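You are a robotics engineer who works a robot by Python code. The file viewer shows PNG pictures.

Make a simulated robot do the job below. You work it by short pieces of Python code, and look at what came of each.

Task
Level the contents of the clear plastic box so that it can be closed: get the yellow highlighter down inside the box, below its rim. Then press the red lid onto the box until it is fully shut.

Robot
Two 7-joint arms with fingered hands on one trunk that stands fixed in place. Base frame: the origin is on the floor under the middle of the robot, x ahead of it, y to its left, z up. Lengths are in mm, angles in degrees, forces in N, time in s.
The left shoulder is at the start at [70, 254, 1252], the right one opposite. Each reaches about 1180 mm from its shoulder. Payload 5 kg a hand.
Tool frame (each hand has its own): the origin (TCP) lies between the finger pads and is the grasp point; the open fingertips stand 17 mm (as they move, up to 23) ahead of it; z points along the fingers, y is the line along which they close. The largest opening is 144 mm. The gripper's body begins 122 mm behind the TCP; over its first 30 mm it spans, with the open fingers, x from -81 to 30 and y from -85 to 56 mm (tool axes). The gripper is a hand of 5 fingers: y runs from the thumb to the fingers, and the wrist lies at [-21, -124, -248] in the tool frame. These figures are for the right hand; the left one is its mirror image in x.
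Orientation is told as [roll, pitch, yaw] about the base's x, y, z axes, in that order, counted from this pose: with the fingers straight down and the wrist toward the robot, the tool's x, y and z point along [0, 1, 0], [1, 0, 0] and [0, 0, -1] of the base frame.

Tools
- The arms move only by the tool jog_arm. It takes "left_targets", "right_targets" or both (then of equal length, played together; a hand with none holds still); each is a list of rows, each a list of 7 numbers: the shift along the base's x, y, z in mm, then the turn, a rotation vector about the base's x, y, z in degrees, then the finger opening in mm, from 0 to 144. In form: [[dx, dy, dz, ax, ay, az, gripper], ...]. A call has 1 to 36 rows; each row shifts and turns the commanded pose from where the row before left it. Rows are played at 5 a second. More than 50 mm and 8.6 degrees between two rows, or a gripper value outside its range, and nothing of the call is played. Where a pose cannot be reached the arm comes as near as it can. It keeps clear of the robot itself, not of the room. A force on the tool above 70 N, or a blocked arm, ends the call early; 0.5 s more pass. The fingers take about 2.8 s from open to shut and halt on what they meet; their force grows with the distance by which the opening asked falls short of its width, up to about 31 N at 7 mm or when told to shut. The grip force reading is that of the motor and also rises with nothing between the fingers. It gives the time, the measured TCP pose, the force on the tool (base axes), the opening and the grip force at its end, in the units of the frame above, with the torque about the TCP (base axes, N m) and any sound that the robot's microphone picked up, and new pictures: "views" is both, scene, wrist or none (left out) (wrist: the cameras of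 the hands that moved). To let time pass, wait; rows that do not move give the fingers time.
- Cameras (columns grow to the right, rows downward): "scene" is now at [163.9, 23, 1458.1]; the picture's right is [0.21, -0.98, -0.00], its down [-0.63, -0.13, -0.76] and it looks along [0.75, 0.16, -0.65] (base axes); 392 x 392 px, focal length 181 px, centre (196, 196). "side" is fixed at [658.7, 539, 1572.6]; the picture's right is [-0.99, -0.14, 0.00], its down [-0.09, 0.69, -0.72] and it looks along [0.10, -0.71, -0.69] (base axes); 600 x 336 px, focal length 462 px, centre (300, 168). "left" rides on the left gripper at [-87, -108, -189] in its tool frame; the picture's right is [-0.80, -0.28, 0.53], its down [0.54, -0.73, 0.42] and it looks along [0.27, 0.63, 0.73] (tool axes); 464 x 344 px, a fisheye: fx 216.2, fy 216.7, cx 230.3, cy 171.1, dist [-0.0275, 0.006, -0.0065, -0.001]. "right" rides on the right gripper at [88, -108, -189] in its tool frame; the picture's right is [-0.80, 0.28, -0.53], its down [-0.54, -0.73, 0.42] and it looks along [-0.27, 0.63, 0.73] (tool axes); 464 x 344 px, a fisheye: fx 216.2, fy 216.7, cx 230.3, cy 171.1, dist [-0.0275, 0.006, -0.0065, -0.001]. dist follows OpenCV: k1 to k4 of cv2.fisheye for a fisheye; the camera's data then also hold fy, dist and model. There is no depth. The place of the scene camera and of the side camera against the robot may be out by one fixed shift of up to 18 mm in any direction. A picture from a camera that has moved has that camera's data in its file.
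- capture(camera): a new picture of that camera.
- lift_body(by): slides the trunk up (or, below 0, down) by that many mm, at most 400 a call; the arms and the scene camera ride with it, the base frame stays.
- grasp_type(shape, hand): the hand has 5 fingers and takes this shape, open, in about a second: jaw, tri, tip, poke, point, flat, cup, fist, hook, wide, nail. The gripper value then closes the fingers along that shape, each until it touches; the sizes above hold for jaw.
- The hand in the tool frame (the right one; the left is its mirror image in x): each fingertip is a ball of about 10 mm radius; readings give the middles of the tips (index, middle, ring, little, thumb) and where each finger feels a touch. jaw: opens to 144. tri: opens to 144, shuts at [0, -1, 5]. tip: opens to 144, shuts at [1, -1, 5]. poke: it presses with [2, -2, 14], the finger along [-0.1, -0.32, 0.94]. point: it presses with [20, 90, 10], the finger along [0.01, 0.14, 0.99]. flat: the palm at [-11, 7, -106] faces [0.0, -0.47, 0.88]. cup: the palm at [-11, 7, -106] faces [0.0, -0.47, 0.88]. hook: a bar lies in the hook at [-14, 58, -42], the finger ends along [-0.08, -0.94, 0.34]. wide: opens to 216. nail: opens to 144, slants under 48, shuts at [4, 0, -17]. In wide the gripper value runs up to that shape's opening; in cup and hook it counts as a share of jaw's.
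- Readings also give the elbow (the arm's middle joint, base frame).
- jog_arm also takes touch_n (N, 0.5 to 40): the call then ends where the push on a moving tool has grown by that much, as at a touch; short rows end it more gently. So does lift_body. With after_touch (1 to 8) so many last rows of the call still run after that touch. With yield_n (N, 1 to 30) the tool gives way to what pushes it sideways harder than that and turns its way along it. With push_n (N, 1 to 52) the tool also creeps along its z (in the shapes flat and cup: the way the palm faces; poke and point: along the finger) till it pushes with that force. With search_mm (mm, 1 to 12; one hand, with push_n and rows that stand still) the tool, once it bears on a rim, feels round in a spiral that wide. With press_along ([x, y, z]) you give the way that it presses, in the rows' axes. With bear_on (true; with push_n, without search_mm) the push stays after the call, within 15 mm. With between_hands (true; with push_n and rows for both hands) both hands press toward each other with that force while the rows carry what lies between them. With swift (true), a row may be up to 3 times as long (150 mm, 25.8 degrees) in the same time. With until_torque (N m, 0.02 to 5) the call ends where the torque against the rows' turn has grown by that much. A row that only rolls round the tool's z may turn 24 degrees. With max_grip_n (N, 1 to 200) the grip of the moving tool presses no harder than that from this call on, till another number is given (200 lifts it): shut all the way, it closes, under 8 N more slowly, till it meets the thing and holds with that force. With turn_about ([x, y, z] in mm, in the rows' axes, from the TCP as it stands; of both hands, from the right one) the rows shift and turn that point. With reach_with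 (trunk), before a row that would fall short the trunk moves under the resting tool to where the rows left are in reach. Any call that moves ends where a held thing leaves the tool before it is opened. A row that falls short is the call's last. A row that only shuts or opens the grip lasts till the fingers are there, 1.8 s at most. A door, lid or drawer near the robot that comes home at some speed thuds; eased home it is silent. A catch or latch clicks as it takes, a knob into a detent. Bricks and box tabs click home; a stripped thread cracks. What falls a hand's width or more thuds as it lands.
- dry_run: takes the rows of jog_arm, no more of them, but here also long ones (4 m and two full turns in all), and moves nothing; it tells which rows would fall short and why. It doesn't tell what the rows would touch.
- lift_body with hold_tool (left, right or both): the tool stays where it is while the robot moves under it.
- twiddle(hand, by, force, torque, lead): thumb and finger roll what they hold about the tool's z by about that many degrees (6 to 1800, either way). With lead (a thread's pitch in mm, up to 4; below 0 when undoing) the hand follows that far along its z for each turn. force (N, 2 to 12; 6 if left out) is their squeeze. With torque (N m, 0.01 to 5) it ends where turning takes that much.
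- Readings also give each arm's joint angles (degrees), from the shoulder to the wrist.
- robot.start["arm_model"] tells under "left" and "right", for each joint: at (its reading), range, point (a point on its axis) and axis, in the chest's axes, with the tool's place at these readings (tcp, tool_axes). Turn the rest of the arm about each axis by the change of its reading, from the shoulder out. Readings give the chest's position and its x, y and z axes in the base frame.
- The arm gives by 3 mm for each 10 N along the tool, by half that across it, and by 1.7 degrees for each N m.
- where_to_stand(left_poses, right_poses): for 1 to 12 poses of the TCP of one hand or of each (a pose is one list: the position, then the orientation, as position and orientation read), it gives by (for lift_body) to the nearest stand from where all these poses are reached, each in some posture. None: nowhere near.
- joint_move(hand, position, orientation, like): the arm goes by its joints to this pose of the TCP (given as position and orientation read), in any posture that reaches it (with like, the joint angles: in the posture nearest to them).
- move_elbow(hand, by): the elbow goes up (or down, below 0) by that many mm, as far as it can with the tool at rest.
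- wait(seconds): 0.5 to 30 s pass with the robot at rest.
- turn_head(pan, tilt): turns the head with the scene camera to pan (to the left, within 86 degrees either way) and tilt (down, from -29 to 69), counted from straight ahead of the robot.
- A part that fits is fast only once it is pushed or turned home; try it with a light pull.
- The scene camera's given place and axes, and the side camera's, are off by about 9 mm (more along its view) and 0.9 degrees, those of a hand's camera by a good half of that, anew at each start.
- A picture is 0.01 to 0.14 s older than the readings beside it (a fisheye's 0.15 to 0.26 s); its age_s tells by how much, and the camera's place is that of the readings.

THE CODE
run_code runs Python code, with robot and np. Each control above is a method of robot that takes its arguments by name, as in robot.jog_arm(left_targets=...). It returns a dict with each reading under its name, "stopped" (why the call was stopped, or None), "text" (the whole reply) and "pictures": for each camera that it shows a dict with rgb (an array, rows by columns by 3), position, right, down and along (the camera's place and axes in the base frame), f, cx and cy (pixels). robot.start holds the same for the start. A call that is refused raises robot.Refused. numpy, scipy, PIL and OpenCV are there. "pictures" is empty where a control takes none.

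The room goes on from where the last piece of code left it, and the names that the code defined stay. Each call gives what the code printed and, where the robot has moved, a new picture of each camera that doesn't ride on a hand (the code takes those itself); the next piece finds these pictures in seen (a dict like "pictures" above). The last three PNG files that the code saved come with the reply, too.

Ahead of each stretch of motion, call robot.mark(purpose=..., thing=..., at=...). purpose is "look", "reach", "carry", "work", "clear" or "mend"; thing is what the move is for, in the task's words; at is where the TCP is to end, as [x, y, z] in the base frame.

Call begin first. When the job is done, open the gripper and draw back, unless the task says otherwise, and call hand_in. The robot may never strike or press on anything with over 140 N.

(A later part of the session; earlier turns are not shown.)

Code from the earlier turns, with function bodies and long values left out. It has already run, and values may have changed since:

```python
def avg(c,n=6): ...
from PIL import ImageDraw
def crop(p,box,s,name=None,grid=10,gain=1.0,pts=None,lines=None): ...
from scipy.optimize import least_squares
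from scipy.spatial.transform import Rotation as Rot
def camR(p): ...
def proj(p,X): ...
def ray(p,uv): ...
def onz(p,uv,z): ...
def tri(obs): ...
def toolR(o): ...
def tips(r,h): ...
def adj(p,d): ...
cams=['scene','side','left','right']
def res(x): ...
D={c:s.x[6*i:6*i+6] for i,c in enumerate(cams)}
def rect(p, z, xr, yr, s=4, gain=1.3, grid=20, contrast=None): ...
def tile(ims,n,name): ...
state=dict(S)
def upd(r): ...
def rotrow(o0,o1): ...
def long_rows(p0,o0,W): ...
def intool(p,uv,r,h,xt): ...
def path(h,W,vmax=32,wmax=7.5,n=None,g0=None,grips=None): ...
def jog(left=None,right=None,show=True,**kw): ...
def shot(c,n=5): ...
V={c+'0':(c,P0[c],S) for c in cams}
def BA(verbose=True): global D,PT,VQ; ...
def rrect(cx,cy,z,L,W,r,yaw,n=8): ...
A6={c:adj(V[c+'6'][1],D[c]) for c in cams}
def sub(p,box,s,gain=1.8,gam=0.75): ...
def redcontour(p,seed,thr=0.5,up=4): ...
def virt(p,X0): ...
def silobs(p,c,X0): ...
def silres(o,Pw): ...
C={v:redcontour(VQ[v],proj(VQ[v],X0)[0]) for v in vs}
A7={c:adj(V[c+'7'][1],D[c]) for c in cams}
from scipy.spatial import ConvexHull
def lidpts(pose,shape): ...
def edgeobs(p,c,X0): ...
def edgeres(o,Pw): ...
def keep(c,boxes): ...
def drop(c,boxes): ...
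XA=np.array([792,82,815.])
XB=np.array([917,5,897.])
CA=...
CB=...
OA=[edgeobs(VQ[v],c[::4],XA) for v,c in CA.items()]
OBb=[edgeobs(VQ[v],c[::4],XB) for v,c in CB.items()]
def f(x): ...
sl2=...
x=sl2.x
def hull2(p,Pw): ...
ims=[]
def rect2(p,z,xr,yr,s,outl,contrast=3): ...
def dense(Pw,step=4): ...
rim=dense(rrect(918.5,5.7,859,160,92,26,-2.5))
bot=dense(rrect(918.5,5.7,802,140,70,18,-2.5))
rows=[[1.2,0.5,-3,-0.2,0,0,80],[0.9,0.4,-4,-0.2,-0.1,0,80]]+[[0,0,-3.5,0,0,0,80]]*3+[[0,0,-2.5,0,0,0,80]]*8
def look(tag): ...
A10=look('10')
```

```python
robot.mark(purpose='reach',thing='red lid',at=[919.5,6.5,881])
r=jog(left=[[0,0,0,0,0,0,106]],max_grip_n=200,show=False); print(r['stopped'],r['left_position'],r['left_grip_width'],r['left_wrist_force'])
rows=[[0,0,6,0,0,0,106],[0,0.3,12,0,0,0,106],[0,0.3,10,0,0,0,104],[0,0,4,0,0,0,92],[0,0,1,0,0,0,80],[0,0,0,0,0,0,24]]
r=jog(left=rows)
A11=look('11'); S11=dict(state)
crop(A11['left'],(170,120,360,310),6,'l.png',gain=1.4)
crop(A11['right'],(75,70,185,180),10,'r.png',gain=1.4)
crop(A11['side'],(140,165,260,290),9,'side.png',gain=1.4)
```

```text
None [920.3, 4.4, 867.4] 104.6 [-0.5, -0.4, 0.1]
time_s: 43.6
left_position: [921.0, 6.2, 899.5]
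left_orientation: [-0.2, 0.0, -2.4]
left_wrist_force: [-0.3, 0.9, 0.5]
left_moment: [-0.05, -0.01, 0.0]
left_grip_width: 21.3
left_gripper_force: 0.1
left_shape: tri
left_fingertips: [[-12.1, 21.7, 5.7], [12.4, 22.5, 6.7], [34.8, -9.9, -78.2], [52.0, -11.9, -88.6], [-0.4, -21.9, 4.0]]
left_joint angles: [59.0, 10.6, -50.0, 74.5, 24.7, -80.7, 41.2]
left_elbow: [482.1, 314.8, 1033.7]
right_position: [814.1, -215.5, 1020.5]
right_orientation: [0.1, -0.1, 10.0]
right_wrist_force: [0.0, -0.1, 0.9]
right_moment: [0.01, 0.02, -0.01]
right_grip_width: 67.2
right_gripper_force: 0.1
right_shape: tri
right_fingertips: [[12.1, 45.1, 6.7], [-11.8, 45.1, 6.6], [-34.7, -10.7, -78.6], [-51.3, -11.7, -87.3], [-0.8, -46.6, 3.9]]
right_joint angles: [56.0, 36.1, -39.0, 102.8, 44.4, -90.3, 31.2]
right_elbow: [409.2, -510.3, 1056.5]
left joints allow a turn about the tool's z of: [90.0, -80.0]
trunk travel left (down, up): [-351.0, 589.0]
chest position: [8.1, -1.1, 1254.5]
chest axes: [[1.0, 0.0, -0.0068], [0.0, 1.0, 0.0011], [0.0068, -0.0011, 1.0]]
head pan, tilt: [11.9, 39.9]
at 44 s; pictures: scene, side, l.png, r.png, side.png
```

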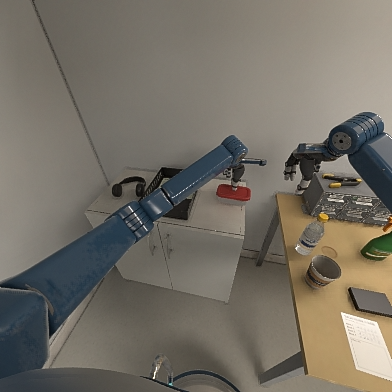

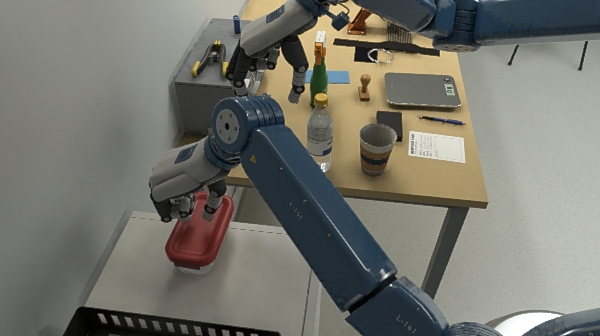

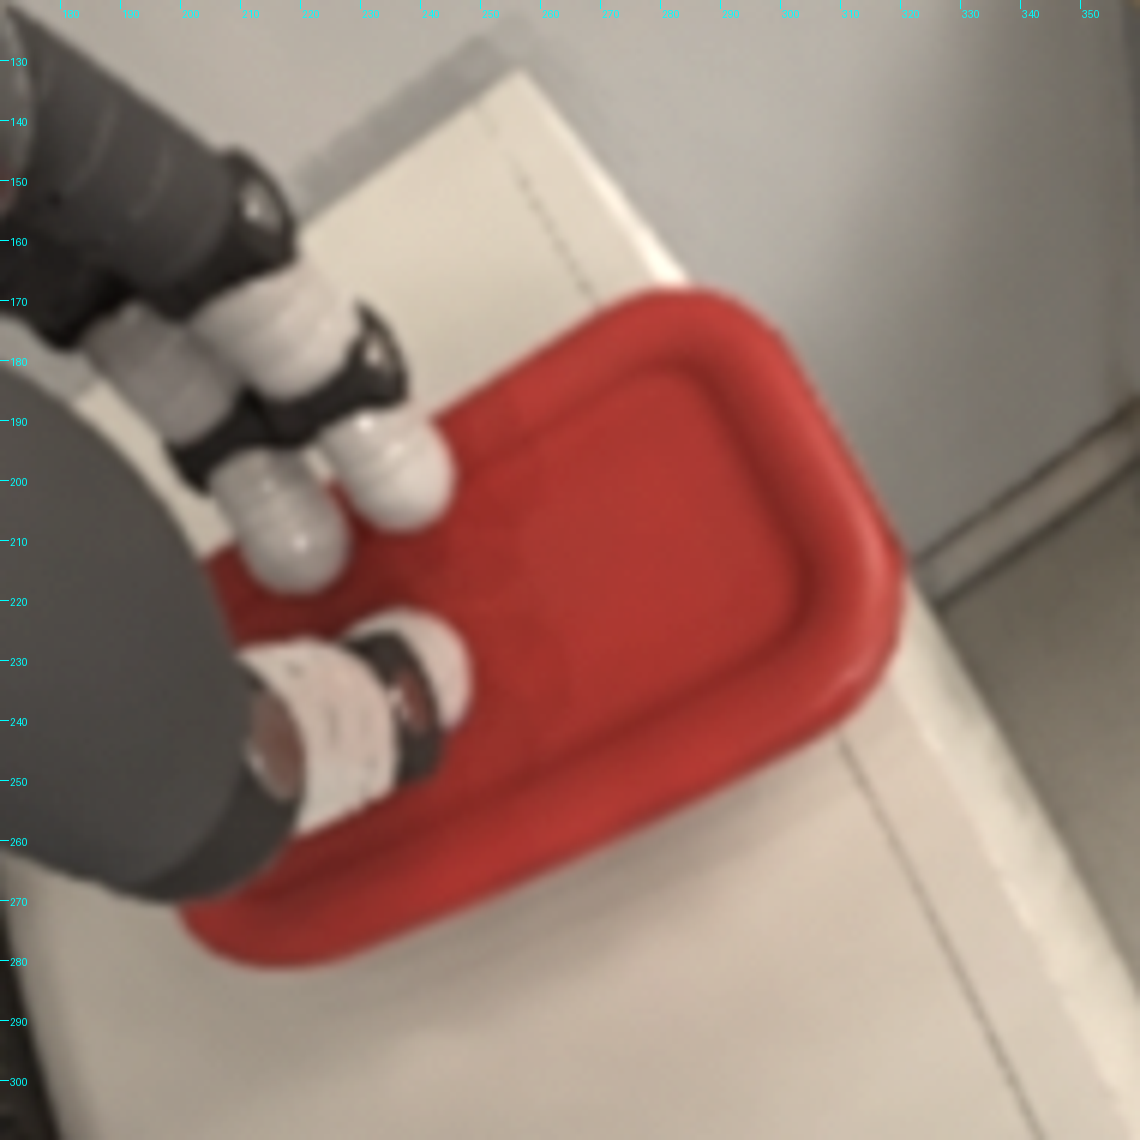

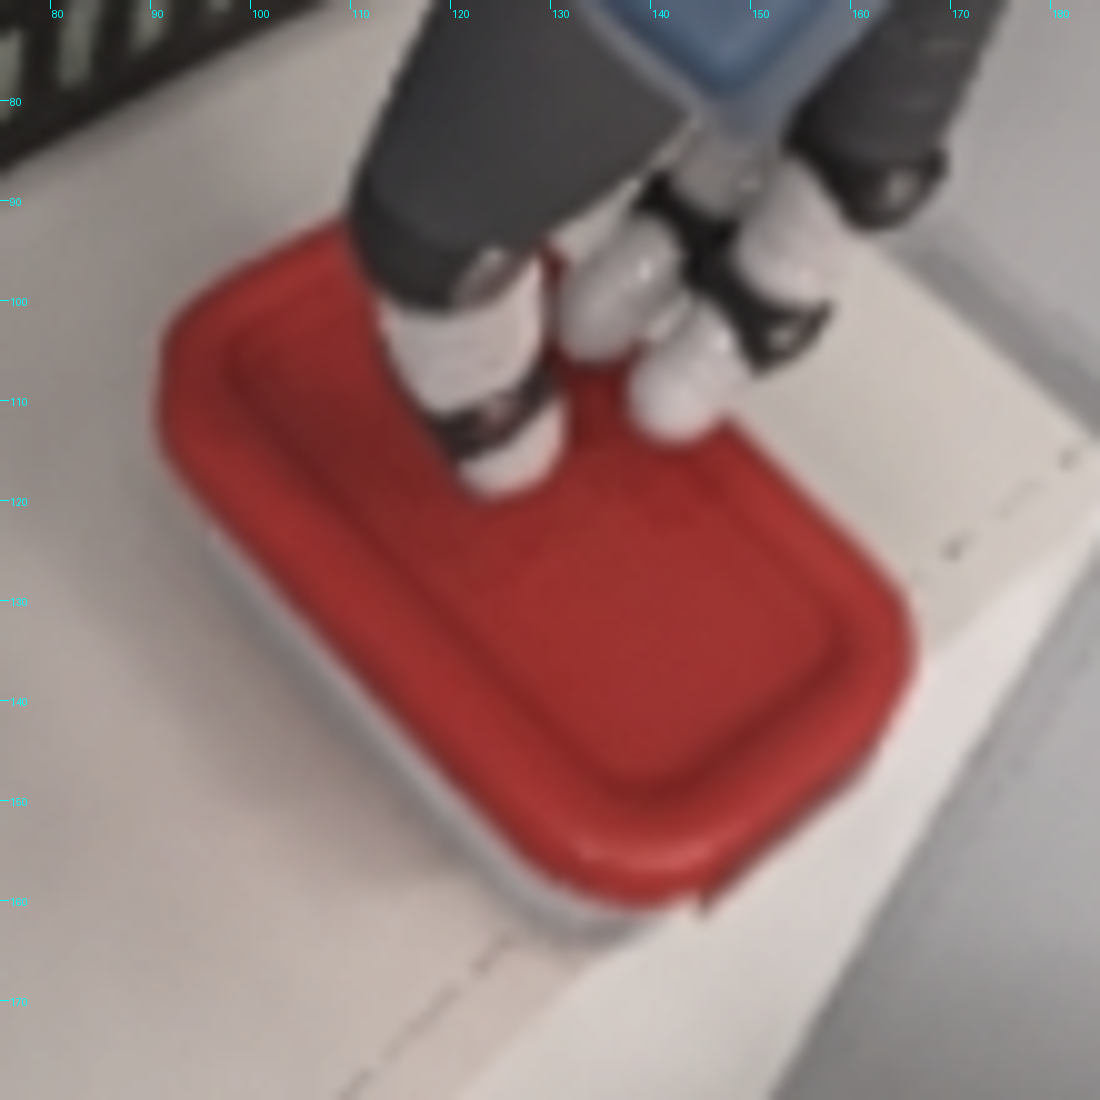

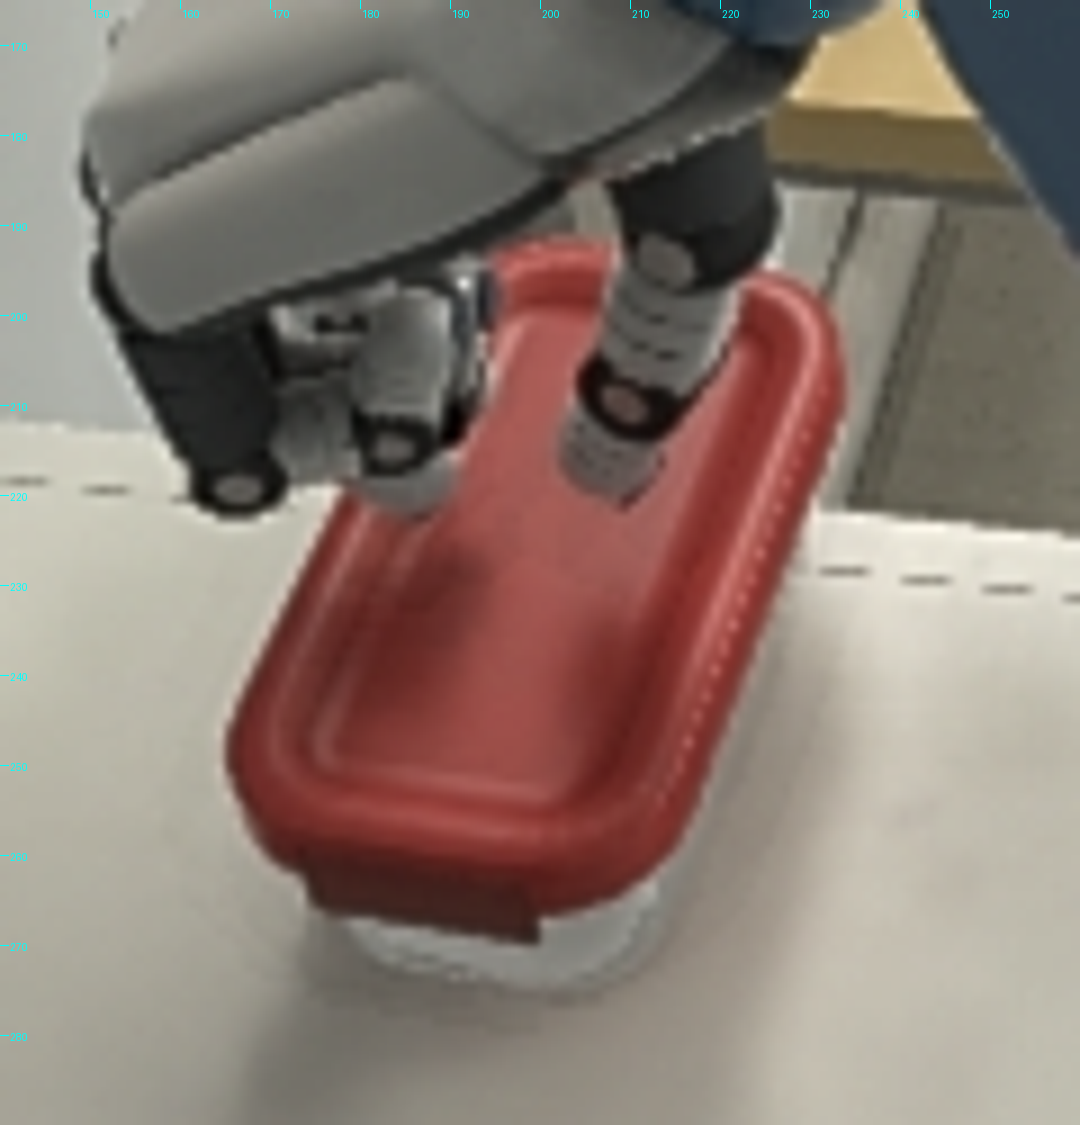

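```python
robot.mark(purpose='work',thing='red lid',at=[919.5,6.5,878])
r=jog(left=[[-0.7,0.2,-5,0,0,0,24],[-0.6,0.1,-5,0,0,0,24]]+[[0,0,-3,0,0,0,24]]*6,touch_n=3,show=False)
print(r['stopped'],r['left_position'],r['left_wrist_force'],r.get('left_touch'))
r=jog(left=[[0,0,0,0,0,0,24]]*8,push_n=35)
A12=look('12'); S12=dict(state)
crop(A12['left'],(170,120,360,310),6,'l.png',gain=1.4)
crop(A12['right'],(75,70,185,180),10,'r.png',gain=1.4)
crop(A12['side'],(140,165,260,290),9,'side.png',gain=1.4)
```

```text
stopped in row 7 (left hand): the force on the tool changed by as much as was asked; the commanded pose now lies on the row's line, as far along as the tool got [918.5, 6.1, 881.1] [-0.4, 0.3, 0.9] [None, None, None, None, [-5.5, -28.2, 17.8]]
time_s: 47.7
left_position: [919.2, 4.8, 881.3]
left_orientation: [-0.8, 0.7, -2.7]
left_wrist_force: [-4.5, 2.0, 34.0]
left_mean force: [-2.4, 2.85, 27.76]
left_moment: [-0.01, 0.86, -0.16]
left_grip_width: 21.7
left_gripper_force: 0.1
left_shape: tri
left_fingertips: [[-12.4, 21.9, 6.0], [12.7, 22.4, 5.6], [34.8, -9.9, -78.2], [51.6, -12.1, -87.7], [1.3, -22.4, 4.8]]
left_touch: [[-7.3, 24.2, 17.1], [19.6, 19.3, 17.4], -, -, [-3.5, -28.1, 18.4]]
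left_joint angles: [58.0, 10.0, -49.8, 72.5, 24.7, -78.9, 40.4]
left_elbow: [477.9, 311.3, 1026.9]
right_position: [813.6, -215.8, 1021.5]
right_orientation: [0.1, -0.2, 10.0]
right_wrist_force: [-0.2, -0.7, -0.2]
right_mean force: [0.14, 0.1, 0.21]
right_moment: [-0.01, 0.01, 0.01]
right_grip_width: 67.2
right_gripper_force: 0.2
right_shape: tri
right_fingertips: [[12.1, 45.1, 6.7], [-11.8, 45.1, 6.6], [-34.7, -10.7, -78.6], [-51.3, -11.7, -87.3], [-0.8, -46.6, 3.9]]
right_joint angles: [56.0, 36.0, -39.1, 102.3, 44.3, -90.1, 30.9]
right_elbow: [411.5, -511.5, 1059.5]
left joints allow a turn about the tool's z of: [90.0, -80.0]
trunk travel left (down, up): [-351.0, 589.0]
chest position: [3.1, -0.8, 1253.0]
chest axes: [[1.0, -0.0001, -0.0029], [0.0001, 1.0, 0.0009], [0.0029, -0.0009, 1.0]]
head pan, tilt: [11.9, 39.9]
at 48 s; pictures: scene, side, l.png, r.png, side.png
```

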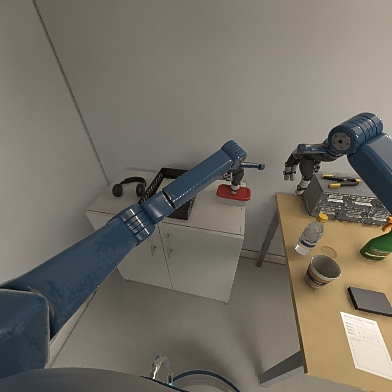

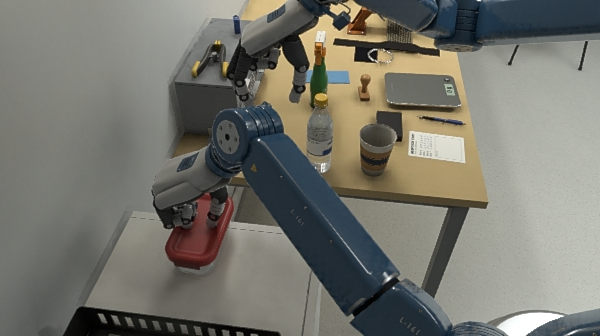

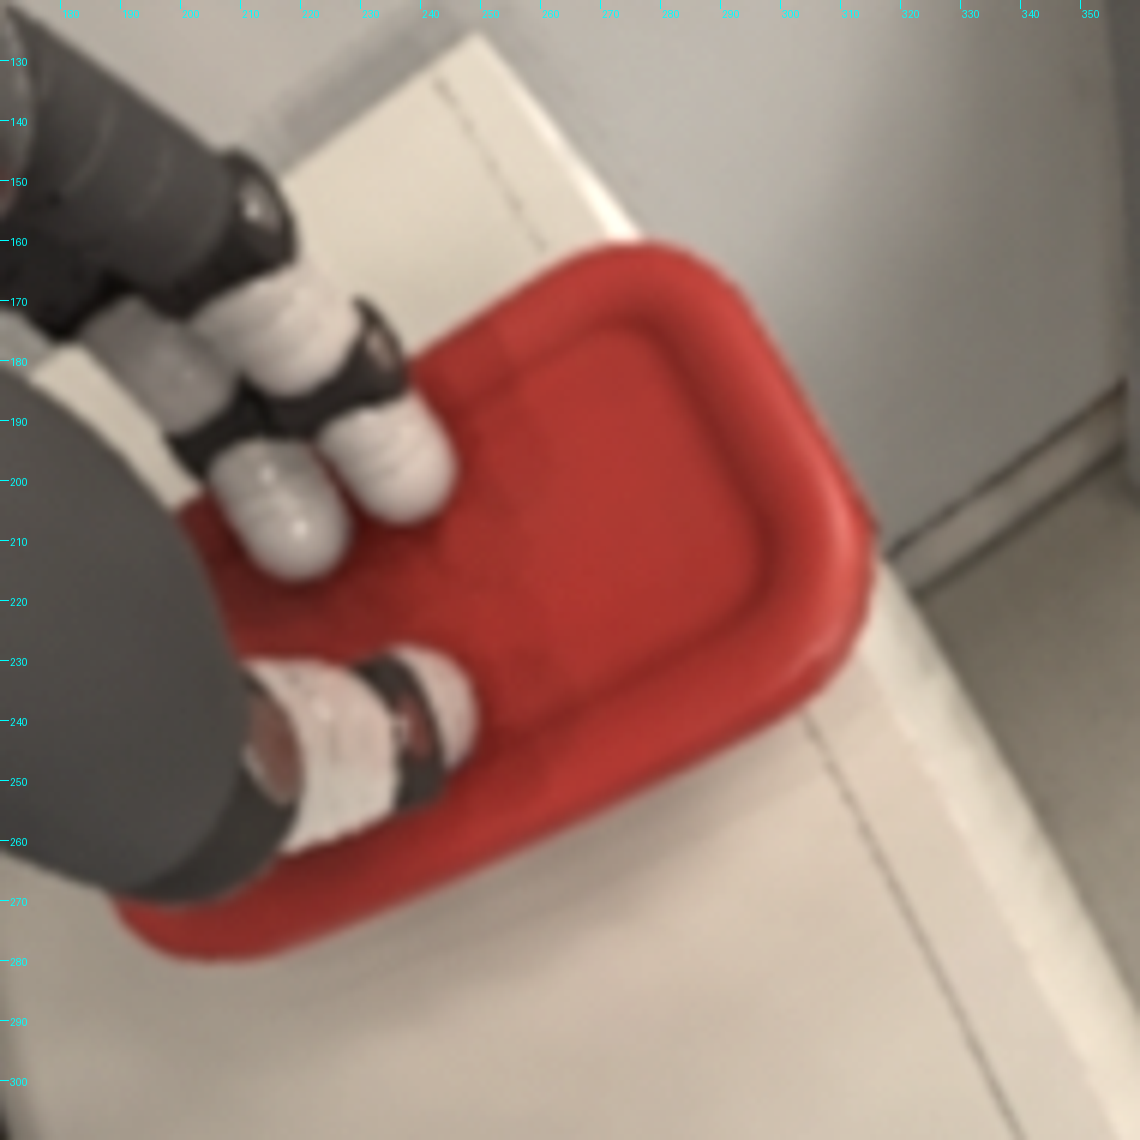

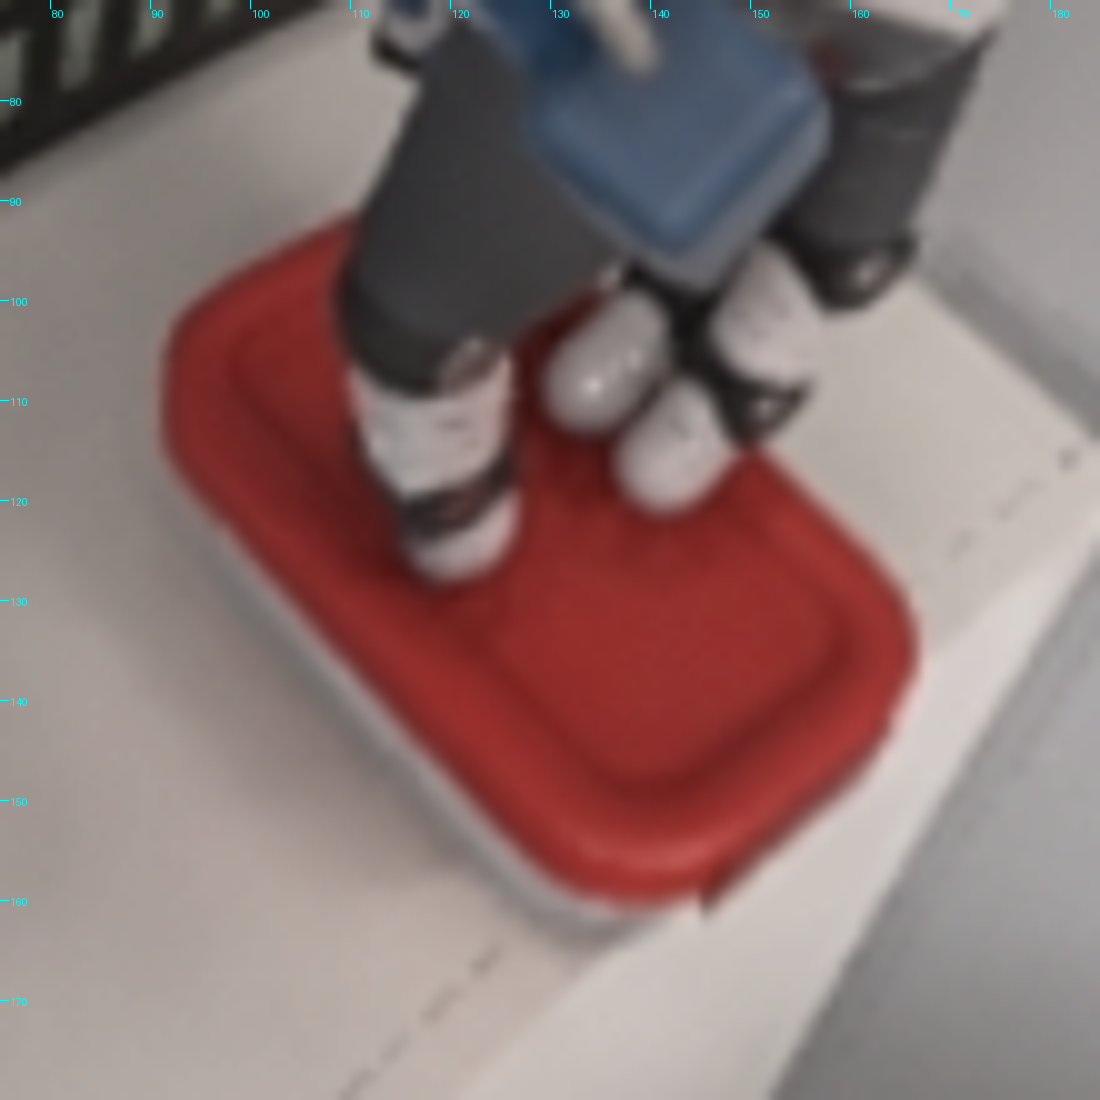

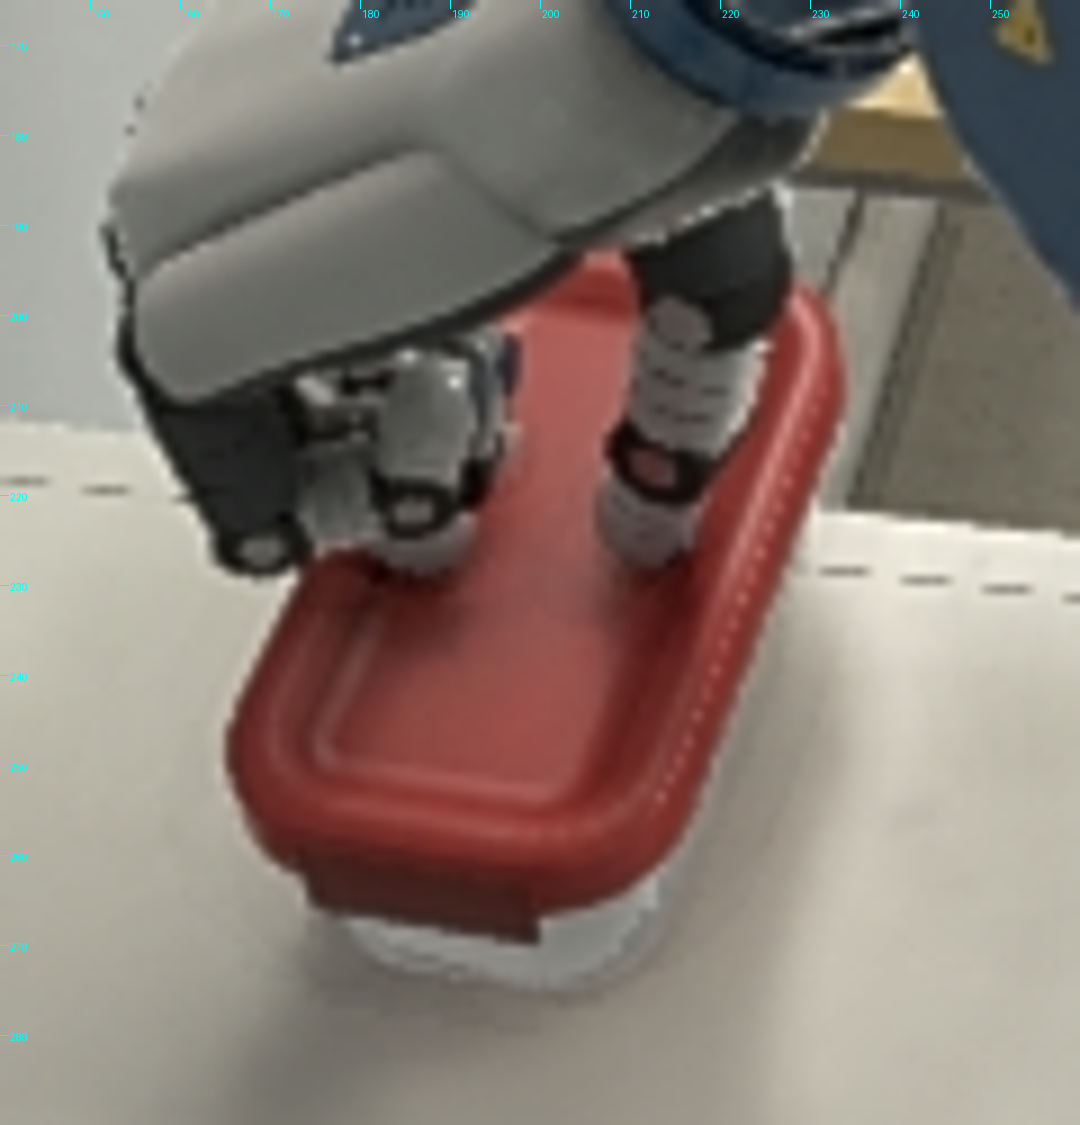

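```python
shape=sl2.x[12:]
def fitlid(tag,x0=[919,6,867,0,0,-2.4],show=None):
    obs=[];cs={}
    Pw0=lidpts(np.array(x0,float),shape)
    for c in cams:
        v=c+tag
        if v not in V: continue
        p=adj(V[v][1],D[c]); seed=proj(p,[919,-40,864] if c!='side' else [921,60,864])[0]
        try: cc=redcontour(p,seed)[::3]
        except Exception as e: print(c,e); continue
        o=edgeobs(p,cc,XB); e=edgeres(o,Pw0)
        # leave out the tabs and what the hand hides
        hit=np.array([onz(p,uv,845) for uv in cc]); tab=(np.abs(hit[:,0]-919)<32)&(np.abs(hit[:,1]-6)>74)
        m=(np.abs(e)<1.6)&~tab; cs[c]=(p,cc[m]); obs.append(edgeobs(p,cc[m],XB))
    s=least_squares(lambda x:np.concatenate([edgeres(o,lidpts(x,shape)) for o in obs]),x0,loss='soft_l1',f_scale=0.3)
    print(tag,s.x.round(2).tolist(),[len(o[2]) for o in obs]); return s.x
for t in ['10','11','12']: fitlid(t)
def diff(a,b,box,s):
    q=dict(a); q['rgb']=np.clip(128+3*(b['rgb'].astype(float)-a['rgb'].astype(float)),0,255).astype(np.uint8); return crop(q,box,s)
diff(A11['side'],A12['side'],(150,185,250,290),9).save('a.png')
diff(A6['side'],A12['side'],(150,185,250,290),9).save('b.png')
```

```text
10 [918.53, 6.45, 868.19, -1.31, -0.17, -3.53] [38, 85, 234, 98]
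11 [919.41, 4.94, 867.02, -0.62, -0.75, -2.74] [83, 163, 232, 132]
12 [918.56, 6.23, 869.22, -0.42, 0.18, -3.07] [71, 142, 256, 128]
at 48 s; pictures: a.png, b.png
```

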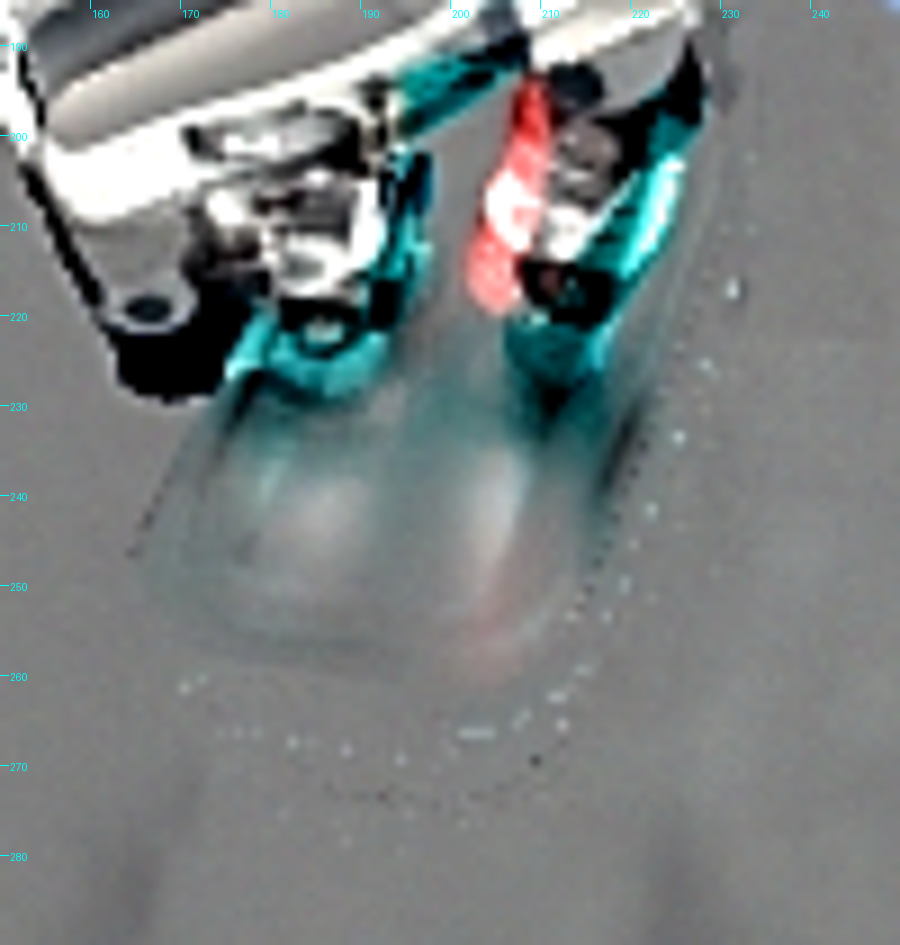

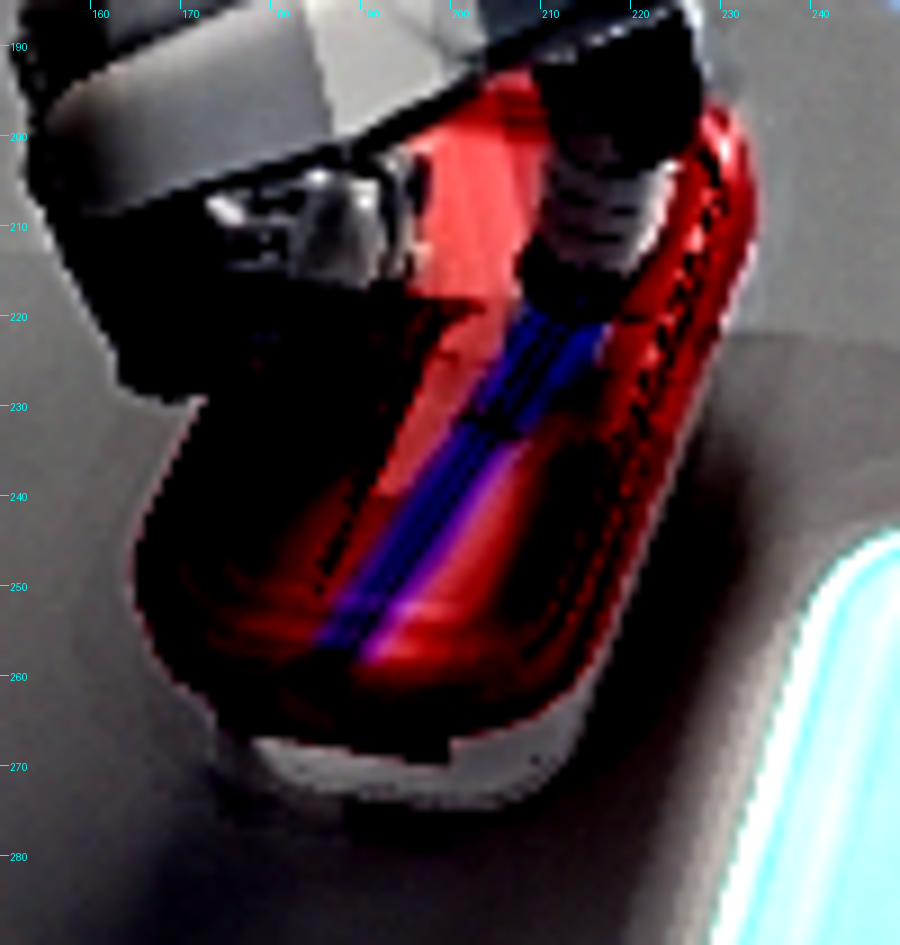

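```python
robot.mark(purpose='work',thing='red lid',at=[919.5,6,878])
r=jog(left=[[0.3,0,0,0,0.6,0,24]]*4+[[0,0,0,0,0,0,24]]*6,push_n=50)
A13=look('13'); S13=dict(state)
diff(A11['side'],A13['side'],(150,185,250,290),9).save('a.png')
crop(A13['left'],(170,120,360,310),5,'l.png',gain=1.4)
```

```text
time_s: 50.3
left_position: [922.5, 3.3, 879.8]
left_orientation: [-1.1, 1.0, -2.7]
left_wrist_force: [-7.8, 3.3, 49.5]
left_mean force: [-6.22, 4.29, 49.87]
left_moment: [0.02, -0.23, -0.1]
left_grip_width: 23.8
left_gripper_force: 0.0
left_shape: tri
left_fingertips: [[-11.6, 19.0, 5.4], [11.1, 21.3, 5.3], [34.8, -9.9, -78.2], [51.6, -12.1, -87.7], [-3.8, -21.3, 3.9]]
left_touch: [[-6.1, 20.7, 15.5], [17.8, 16.4, 16.7], -, -, [-9.2, -24.7, 17.0]]
left_joint angles: [58.2, 9.5, -49.5, 71.0, 25.1, -78.1, 39.8]
left_elbow: [477.3, 305.5, 1029.6]
right_position: [813.9, -215.4, 1023.0]
right_orientation: [0.2, -0.4, 10.0]
right_wrist_force: [-0.1, 0.6, 0.8]
right_mean force: [-0.03, -0.11, -0.16]
right_moment: [0.01, -0.05, -0.04]
right_grip_width: 67.2
right_gripper_force: 0.1
right_shape: tri
right_fingertips: [[12.1, 45.1, 6.7], [-11.8, 45.1, 6.6], [-34.7, -10.7, -78.6], [-51.3, -11.7, -87.3], [-0.8, -46.6, 3.9]]
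right_joint angles: [56.1, 35.9, -39.1, 102.0, 44.3, -90.0, 30.8]
right_elbow: [411.9, -513.8, 1058.9]
left joints allow a turn about the tool's z of: [80.0, -80.0]
trunk travel left (down, up): [-351.0, 589.0]
chest position: [0.1, -1.4, 1253.6]
chest axes: [[1.0, 0.0, -0.0009], [0.0, 1.0, 0.0008], [0.0009, -0.0008, 1.0]]
head pan, tilt: [11.9, 39.9]
at 50 s; pictures: scene, side, a.png, l.png
```

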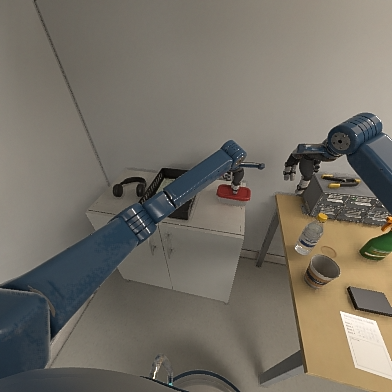

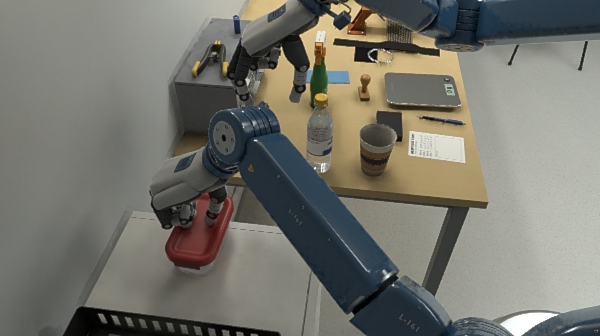

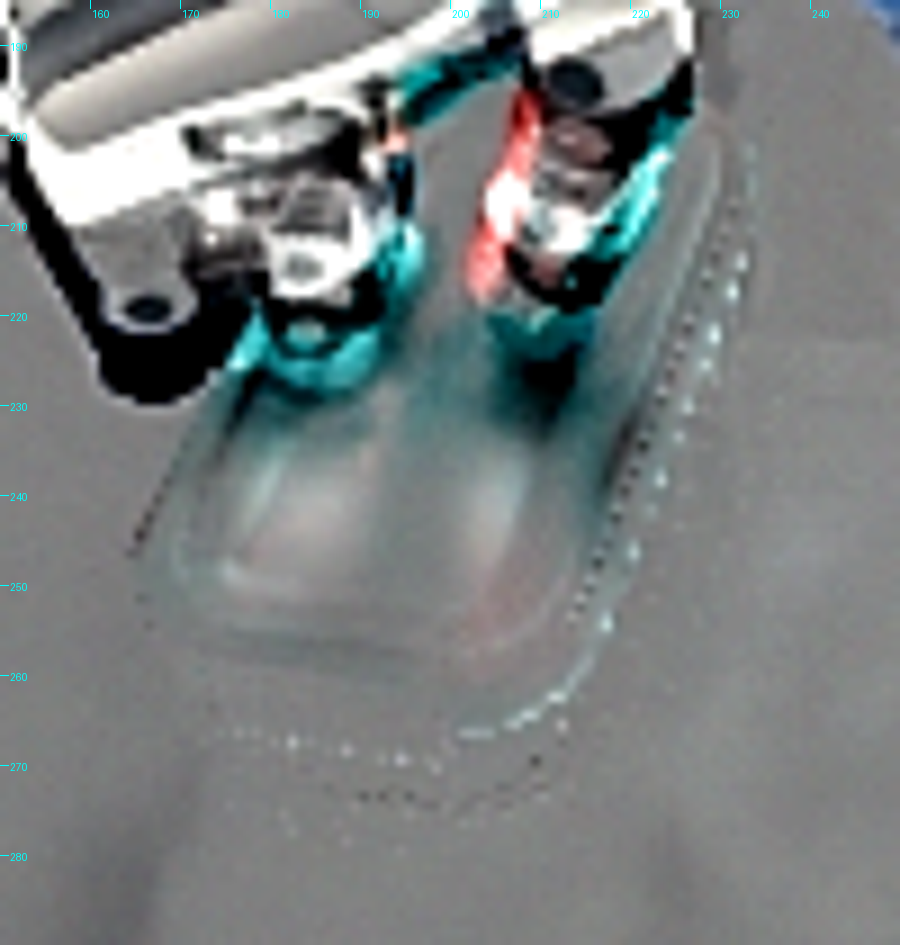

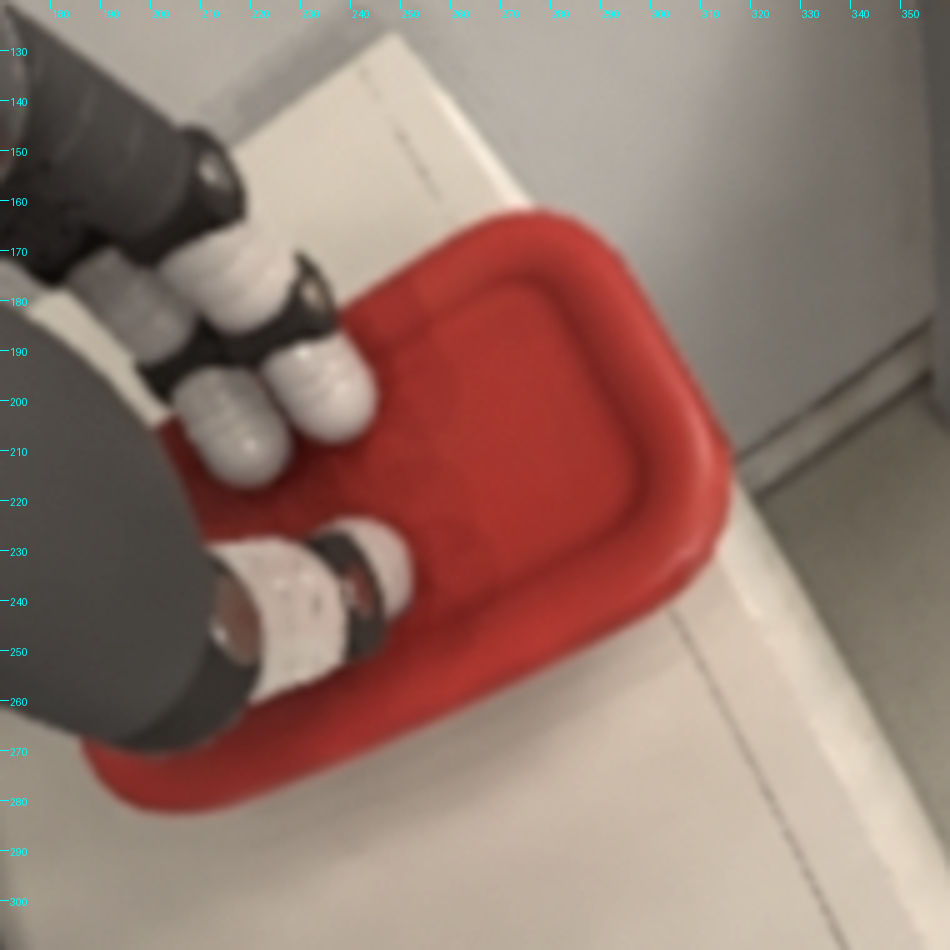

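```python
robot.mark(purpose='reach',thing='red lid',at=[919.5,6,867])
rows=[[0,0,7,0,-0.6,0,24],[0,0,9,0,-0.8,0,24],[-0.5,0,9,0,-0.7,0,24],[-0.3,0,7,0,-0.3,0,34],[0,0,3,0,0,0,48],[0,0,0,0,0,0,110]]
r=jog(left=rows)
A14=look('14'); S14=dict(state)
diff(A11['side'],A14['side'],(150,185,250,290),9).save('a.png')
crop(A14['left'],(170,120,360,310),5,'l.png',gain=1.4)
fitlid('14')
```

```text
time_s: 52.9
left_position: [918.6, 5.5, 885.3]
left_orientation: [-0.3, 0.0, -2.4]
left_wrist_force: [-1.0, 0.0, -0.5]
left_moment: [0.0, 0.02, 0.0]
left_grip_width: 111.0
left_gripper_force: 0.1
left_shape: tri
left_fingertips: [[-13.1, 65.3, 6.0], [13.2, 64.8, 6.6], [34.8, -9.9, -78.2], [51.6, -12.1, -87.7], [0.0, -66.2, 4.3]]
left_joint angles: [57.6, 10.3, -49.3, 74.3, 23.5, -79.9, 40.7]
left_elbow: [474.0, 310.8, 1024.0]
right_position: [814.4, -216.0, 1020.1]
right_orientation: [0.2, -0.1, 10.0]
right_wrist_force: [-0.4, -0.7, 0.1]
right_moment: [0.02, -0.02, -0.01]
right_grip_width: 67.2
right_gripper_force: 0.1
right_shape: tri
right_fingertips: [[12.1, 45.1, 6.7], [-11.8, 45.1, 6.6], [-34.7, -10.7, -78.6], [-51.3, -11.7, -87.3], [-0.8, -46.6, 3.9]]
right_joint angles: [56.0, 36.1, -39.0, 102.8, 44.4, -90.4, 31.2]
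right_elbow: [413.5, -512.1, 1059.6]
left joints allow a turn about the tool's z of: [90.0, -80.0]
trunk travel left (down, up): [-352.0, 588.0]
chest position: [8.2, -1.3, 1253.3]
chest axes: [[1.0, 0.0, -0.0067], [0.0, 1.0, 0.0011], [0.0067, -0.0011, 1.0]]
head pan, tilt: [11.9, 39.9]
14 [922.7, 5.48, 866.35, 2.61, 0.54, 1.37] [37, 23, 18, 34]
at 53 s; pictures: scene, side, a.png, l.png
```

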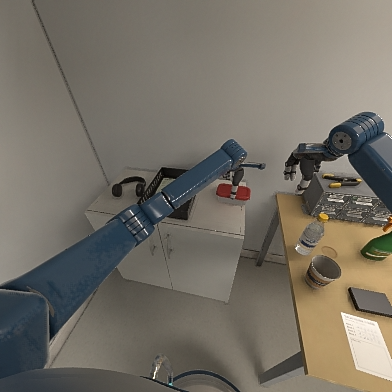

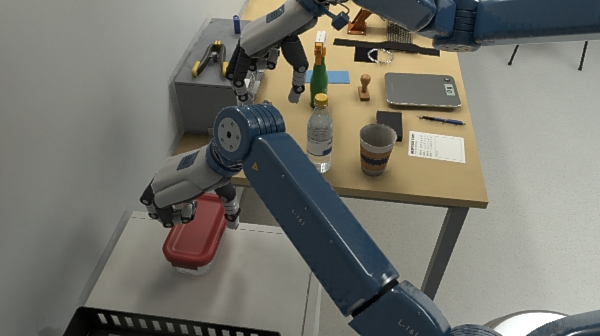

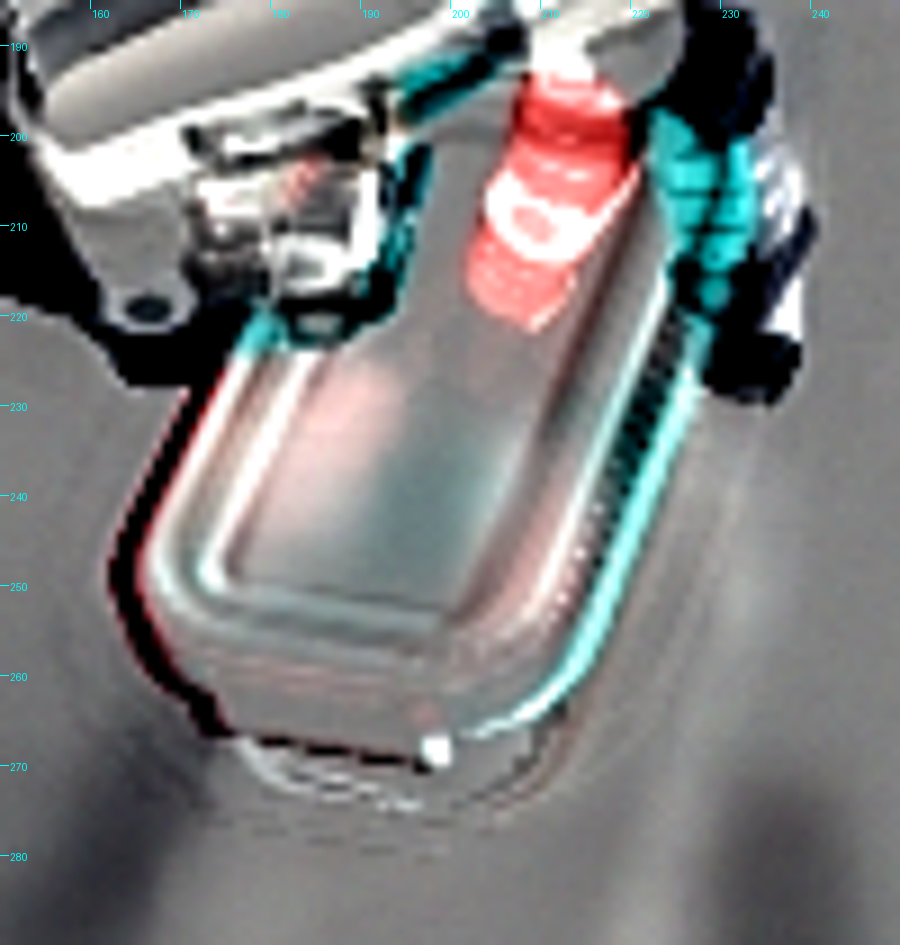

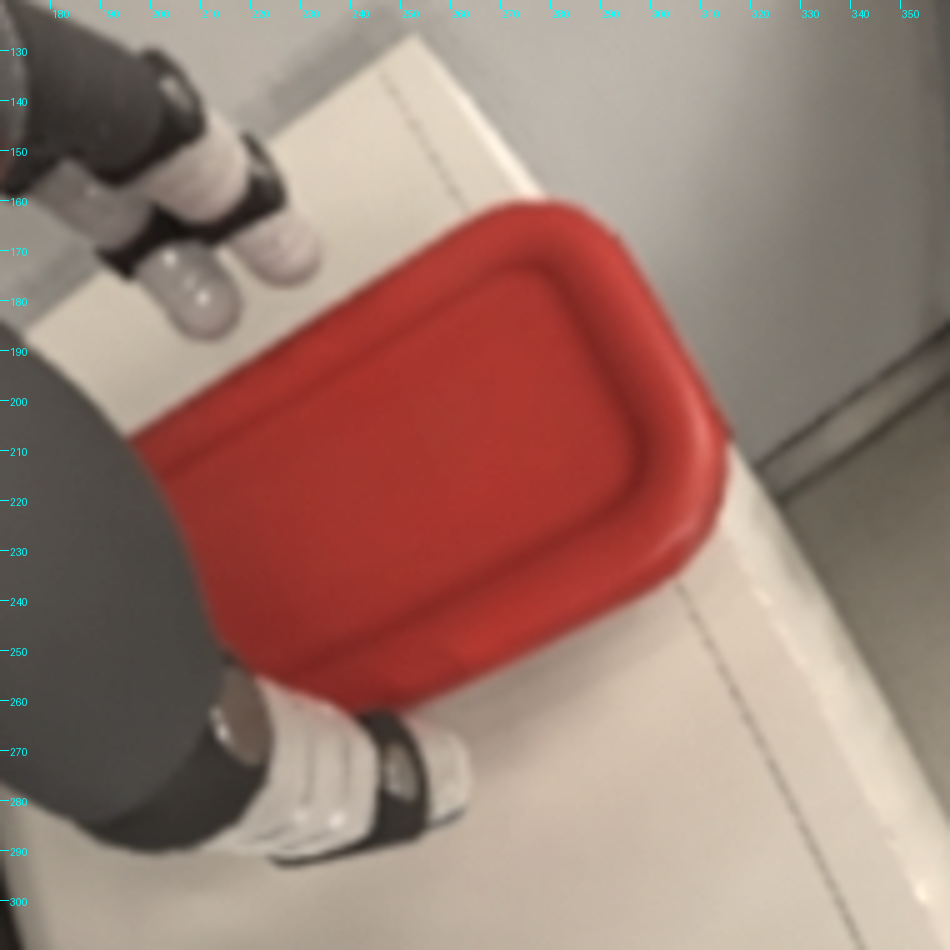

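```python
x14=fitlid('14',[923.5,6,867,0,0,-2.8])
tile([sub(A[c],b,9) for c,b in [('side',(155,235,235,285))] for A in (A6,A11,A13,A14)],2,'a.png')
tile([sub(A[c],b,8) for c,b in [('right',(85,95,175,170))] for A in (A7,A11,A13,A14)],2,'b.png')
```

```text
14 [922.64, 7.47, 869.43, -1.27, 0.49, -3.76] [37, 114, 236, 116]
at 53 s; pictures: a.png, b.png
```

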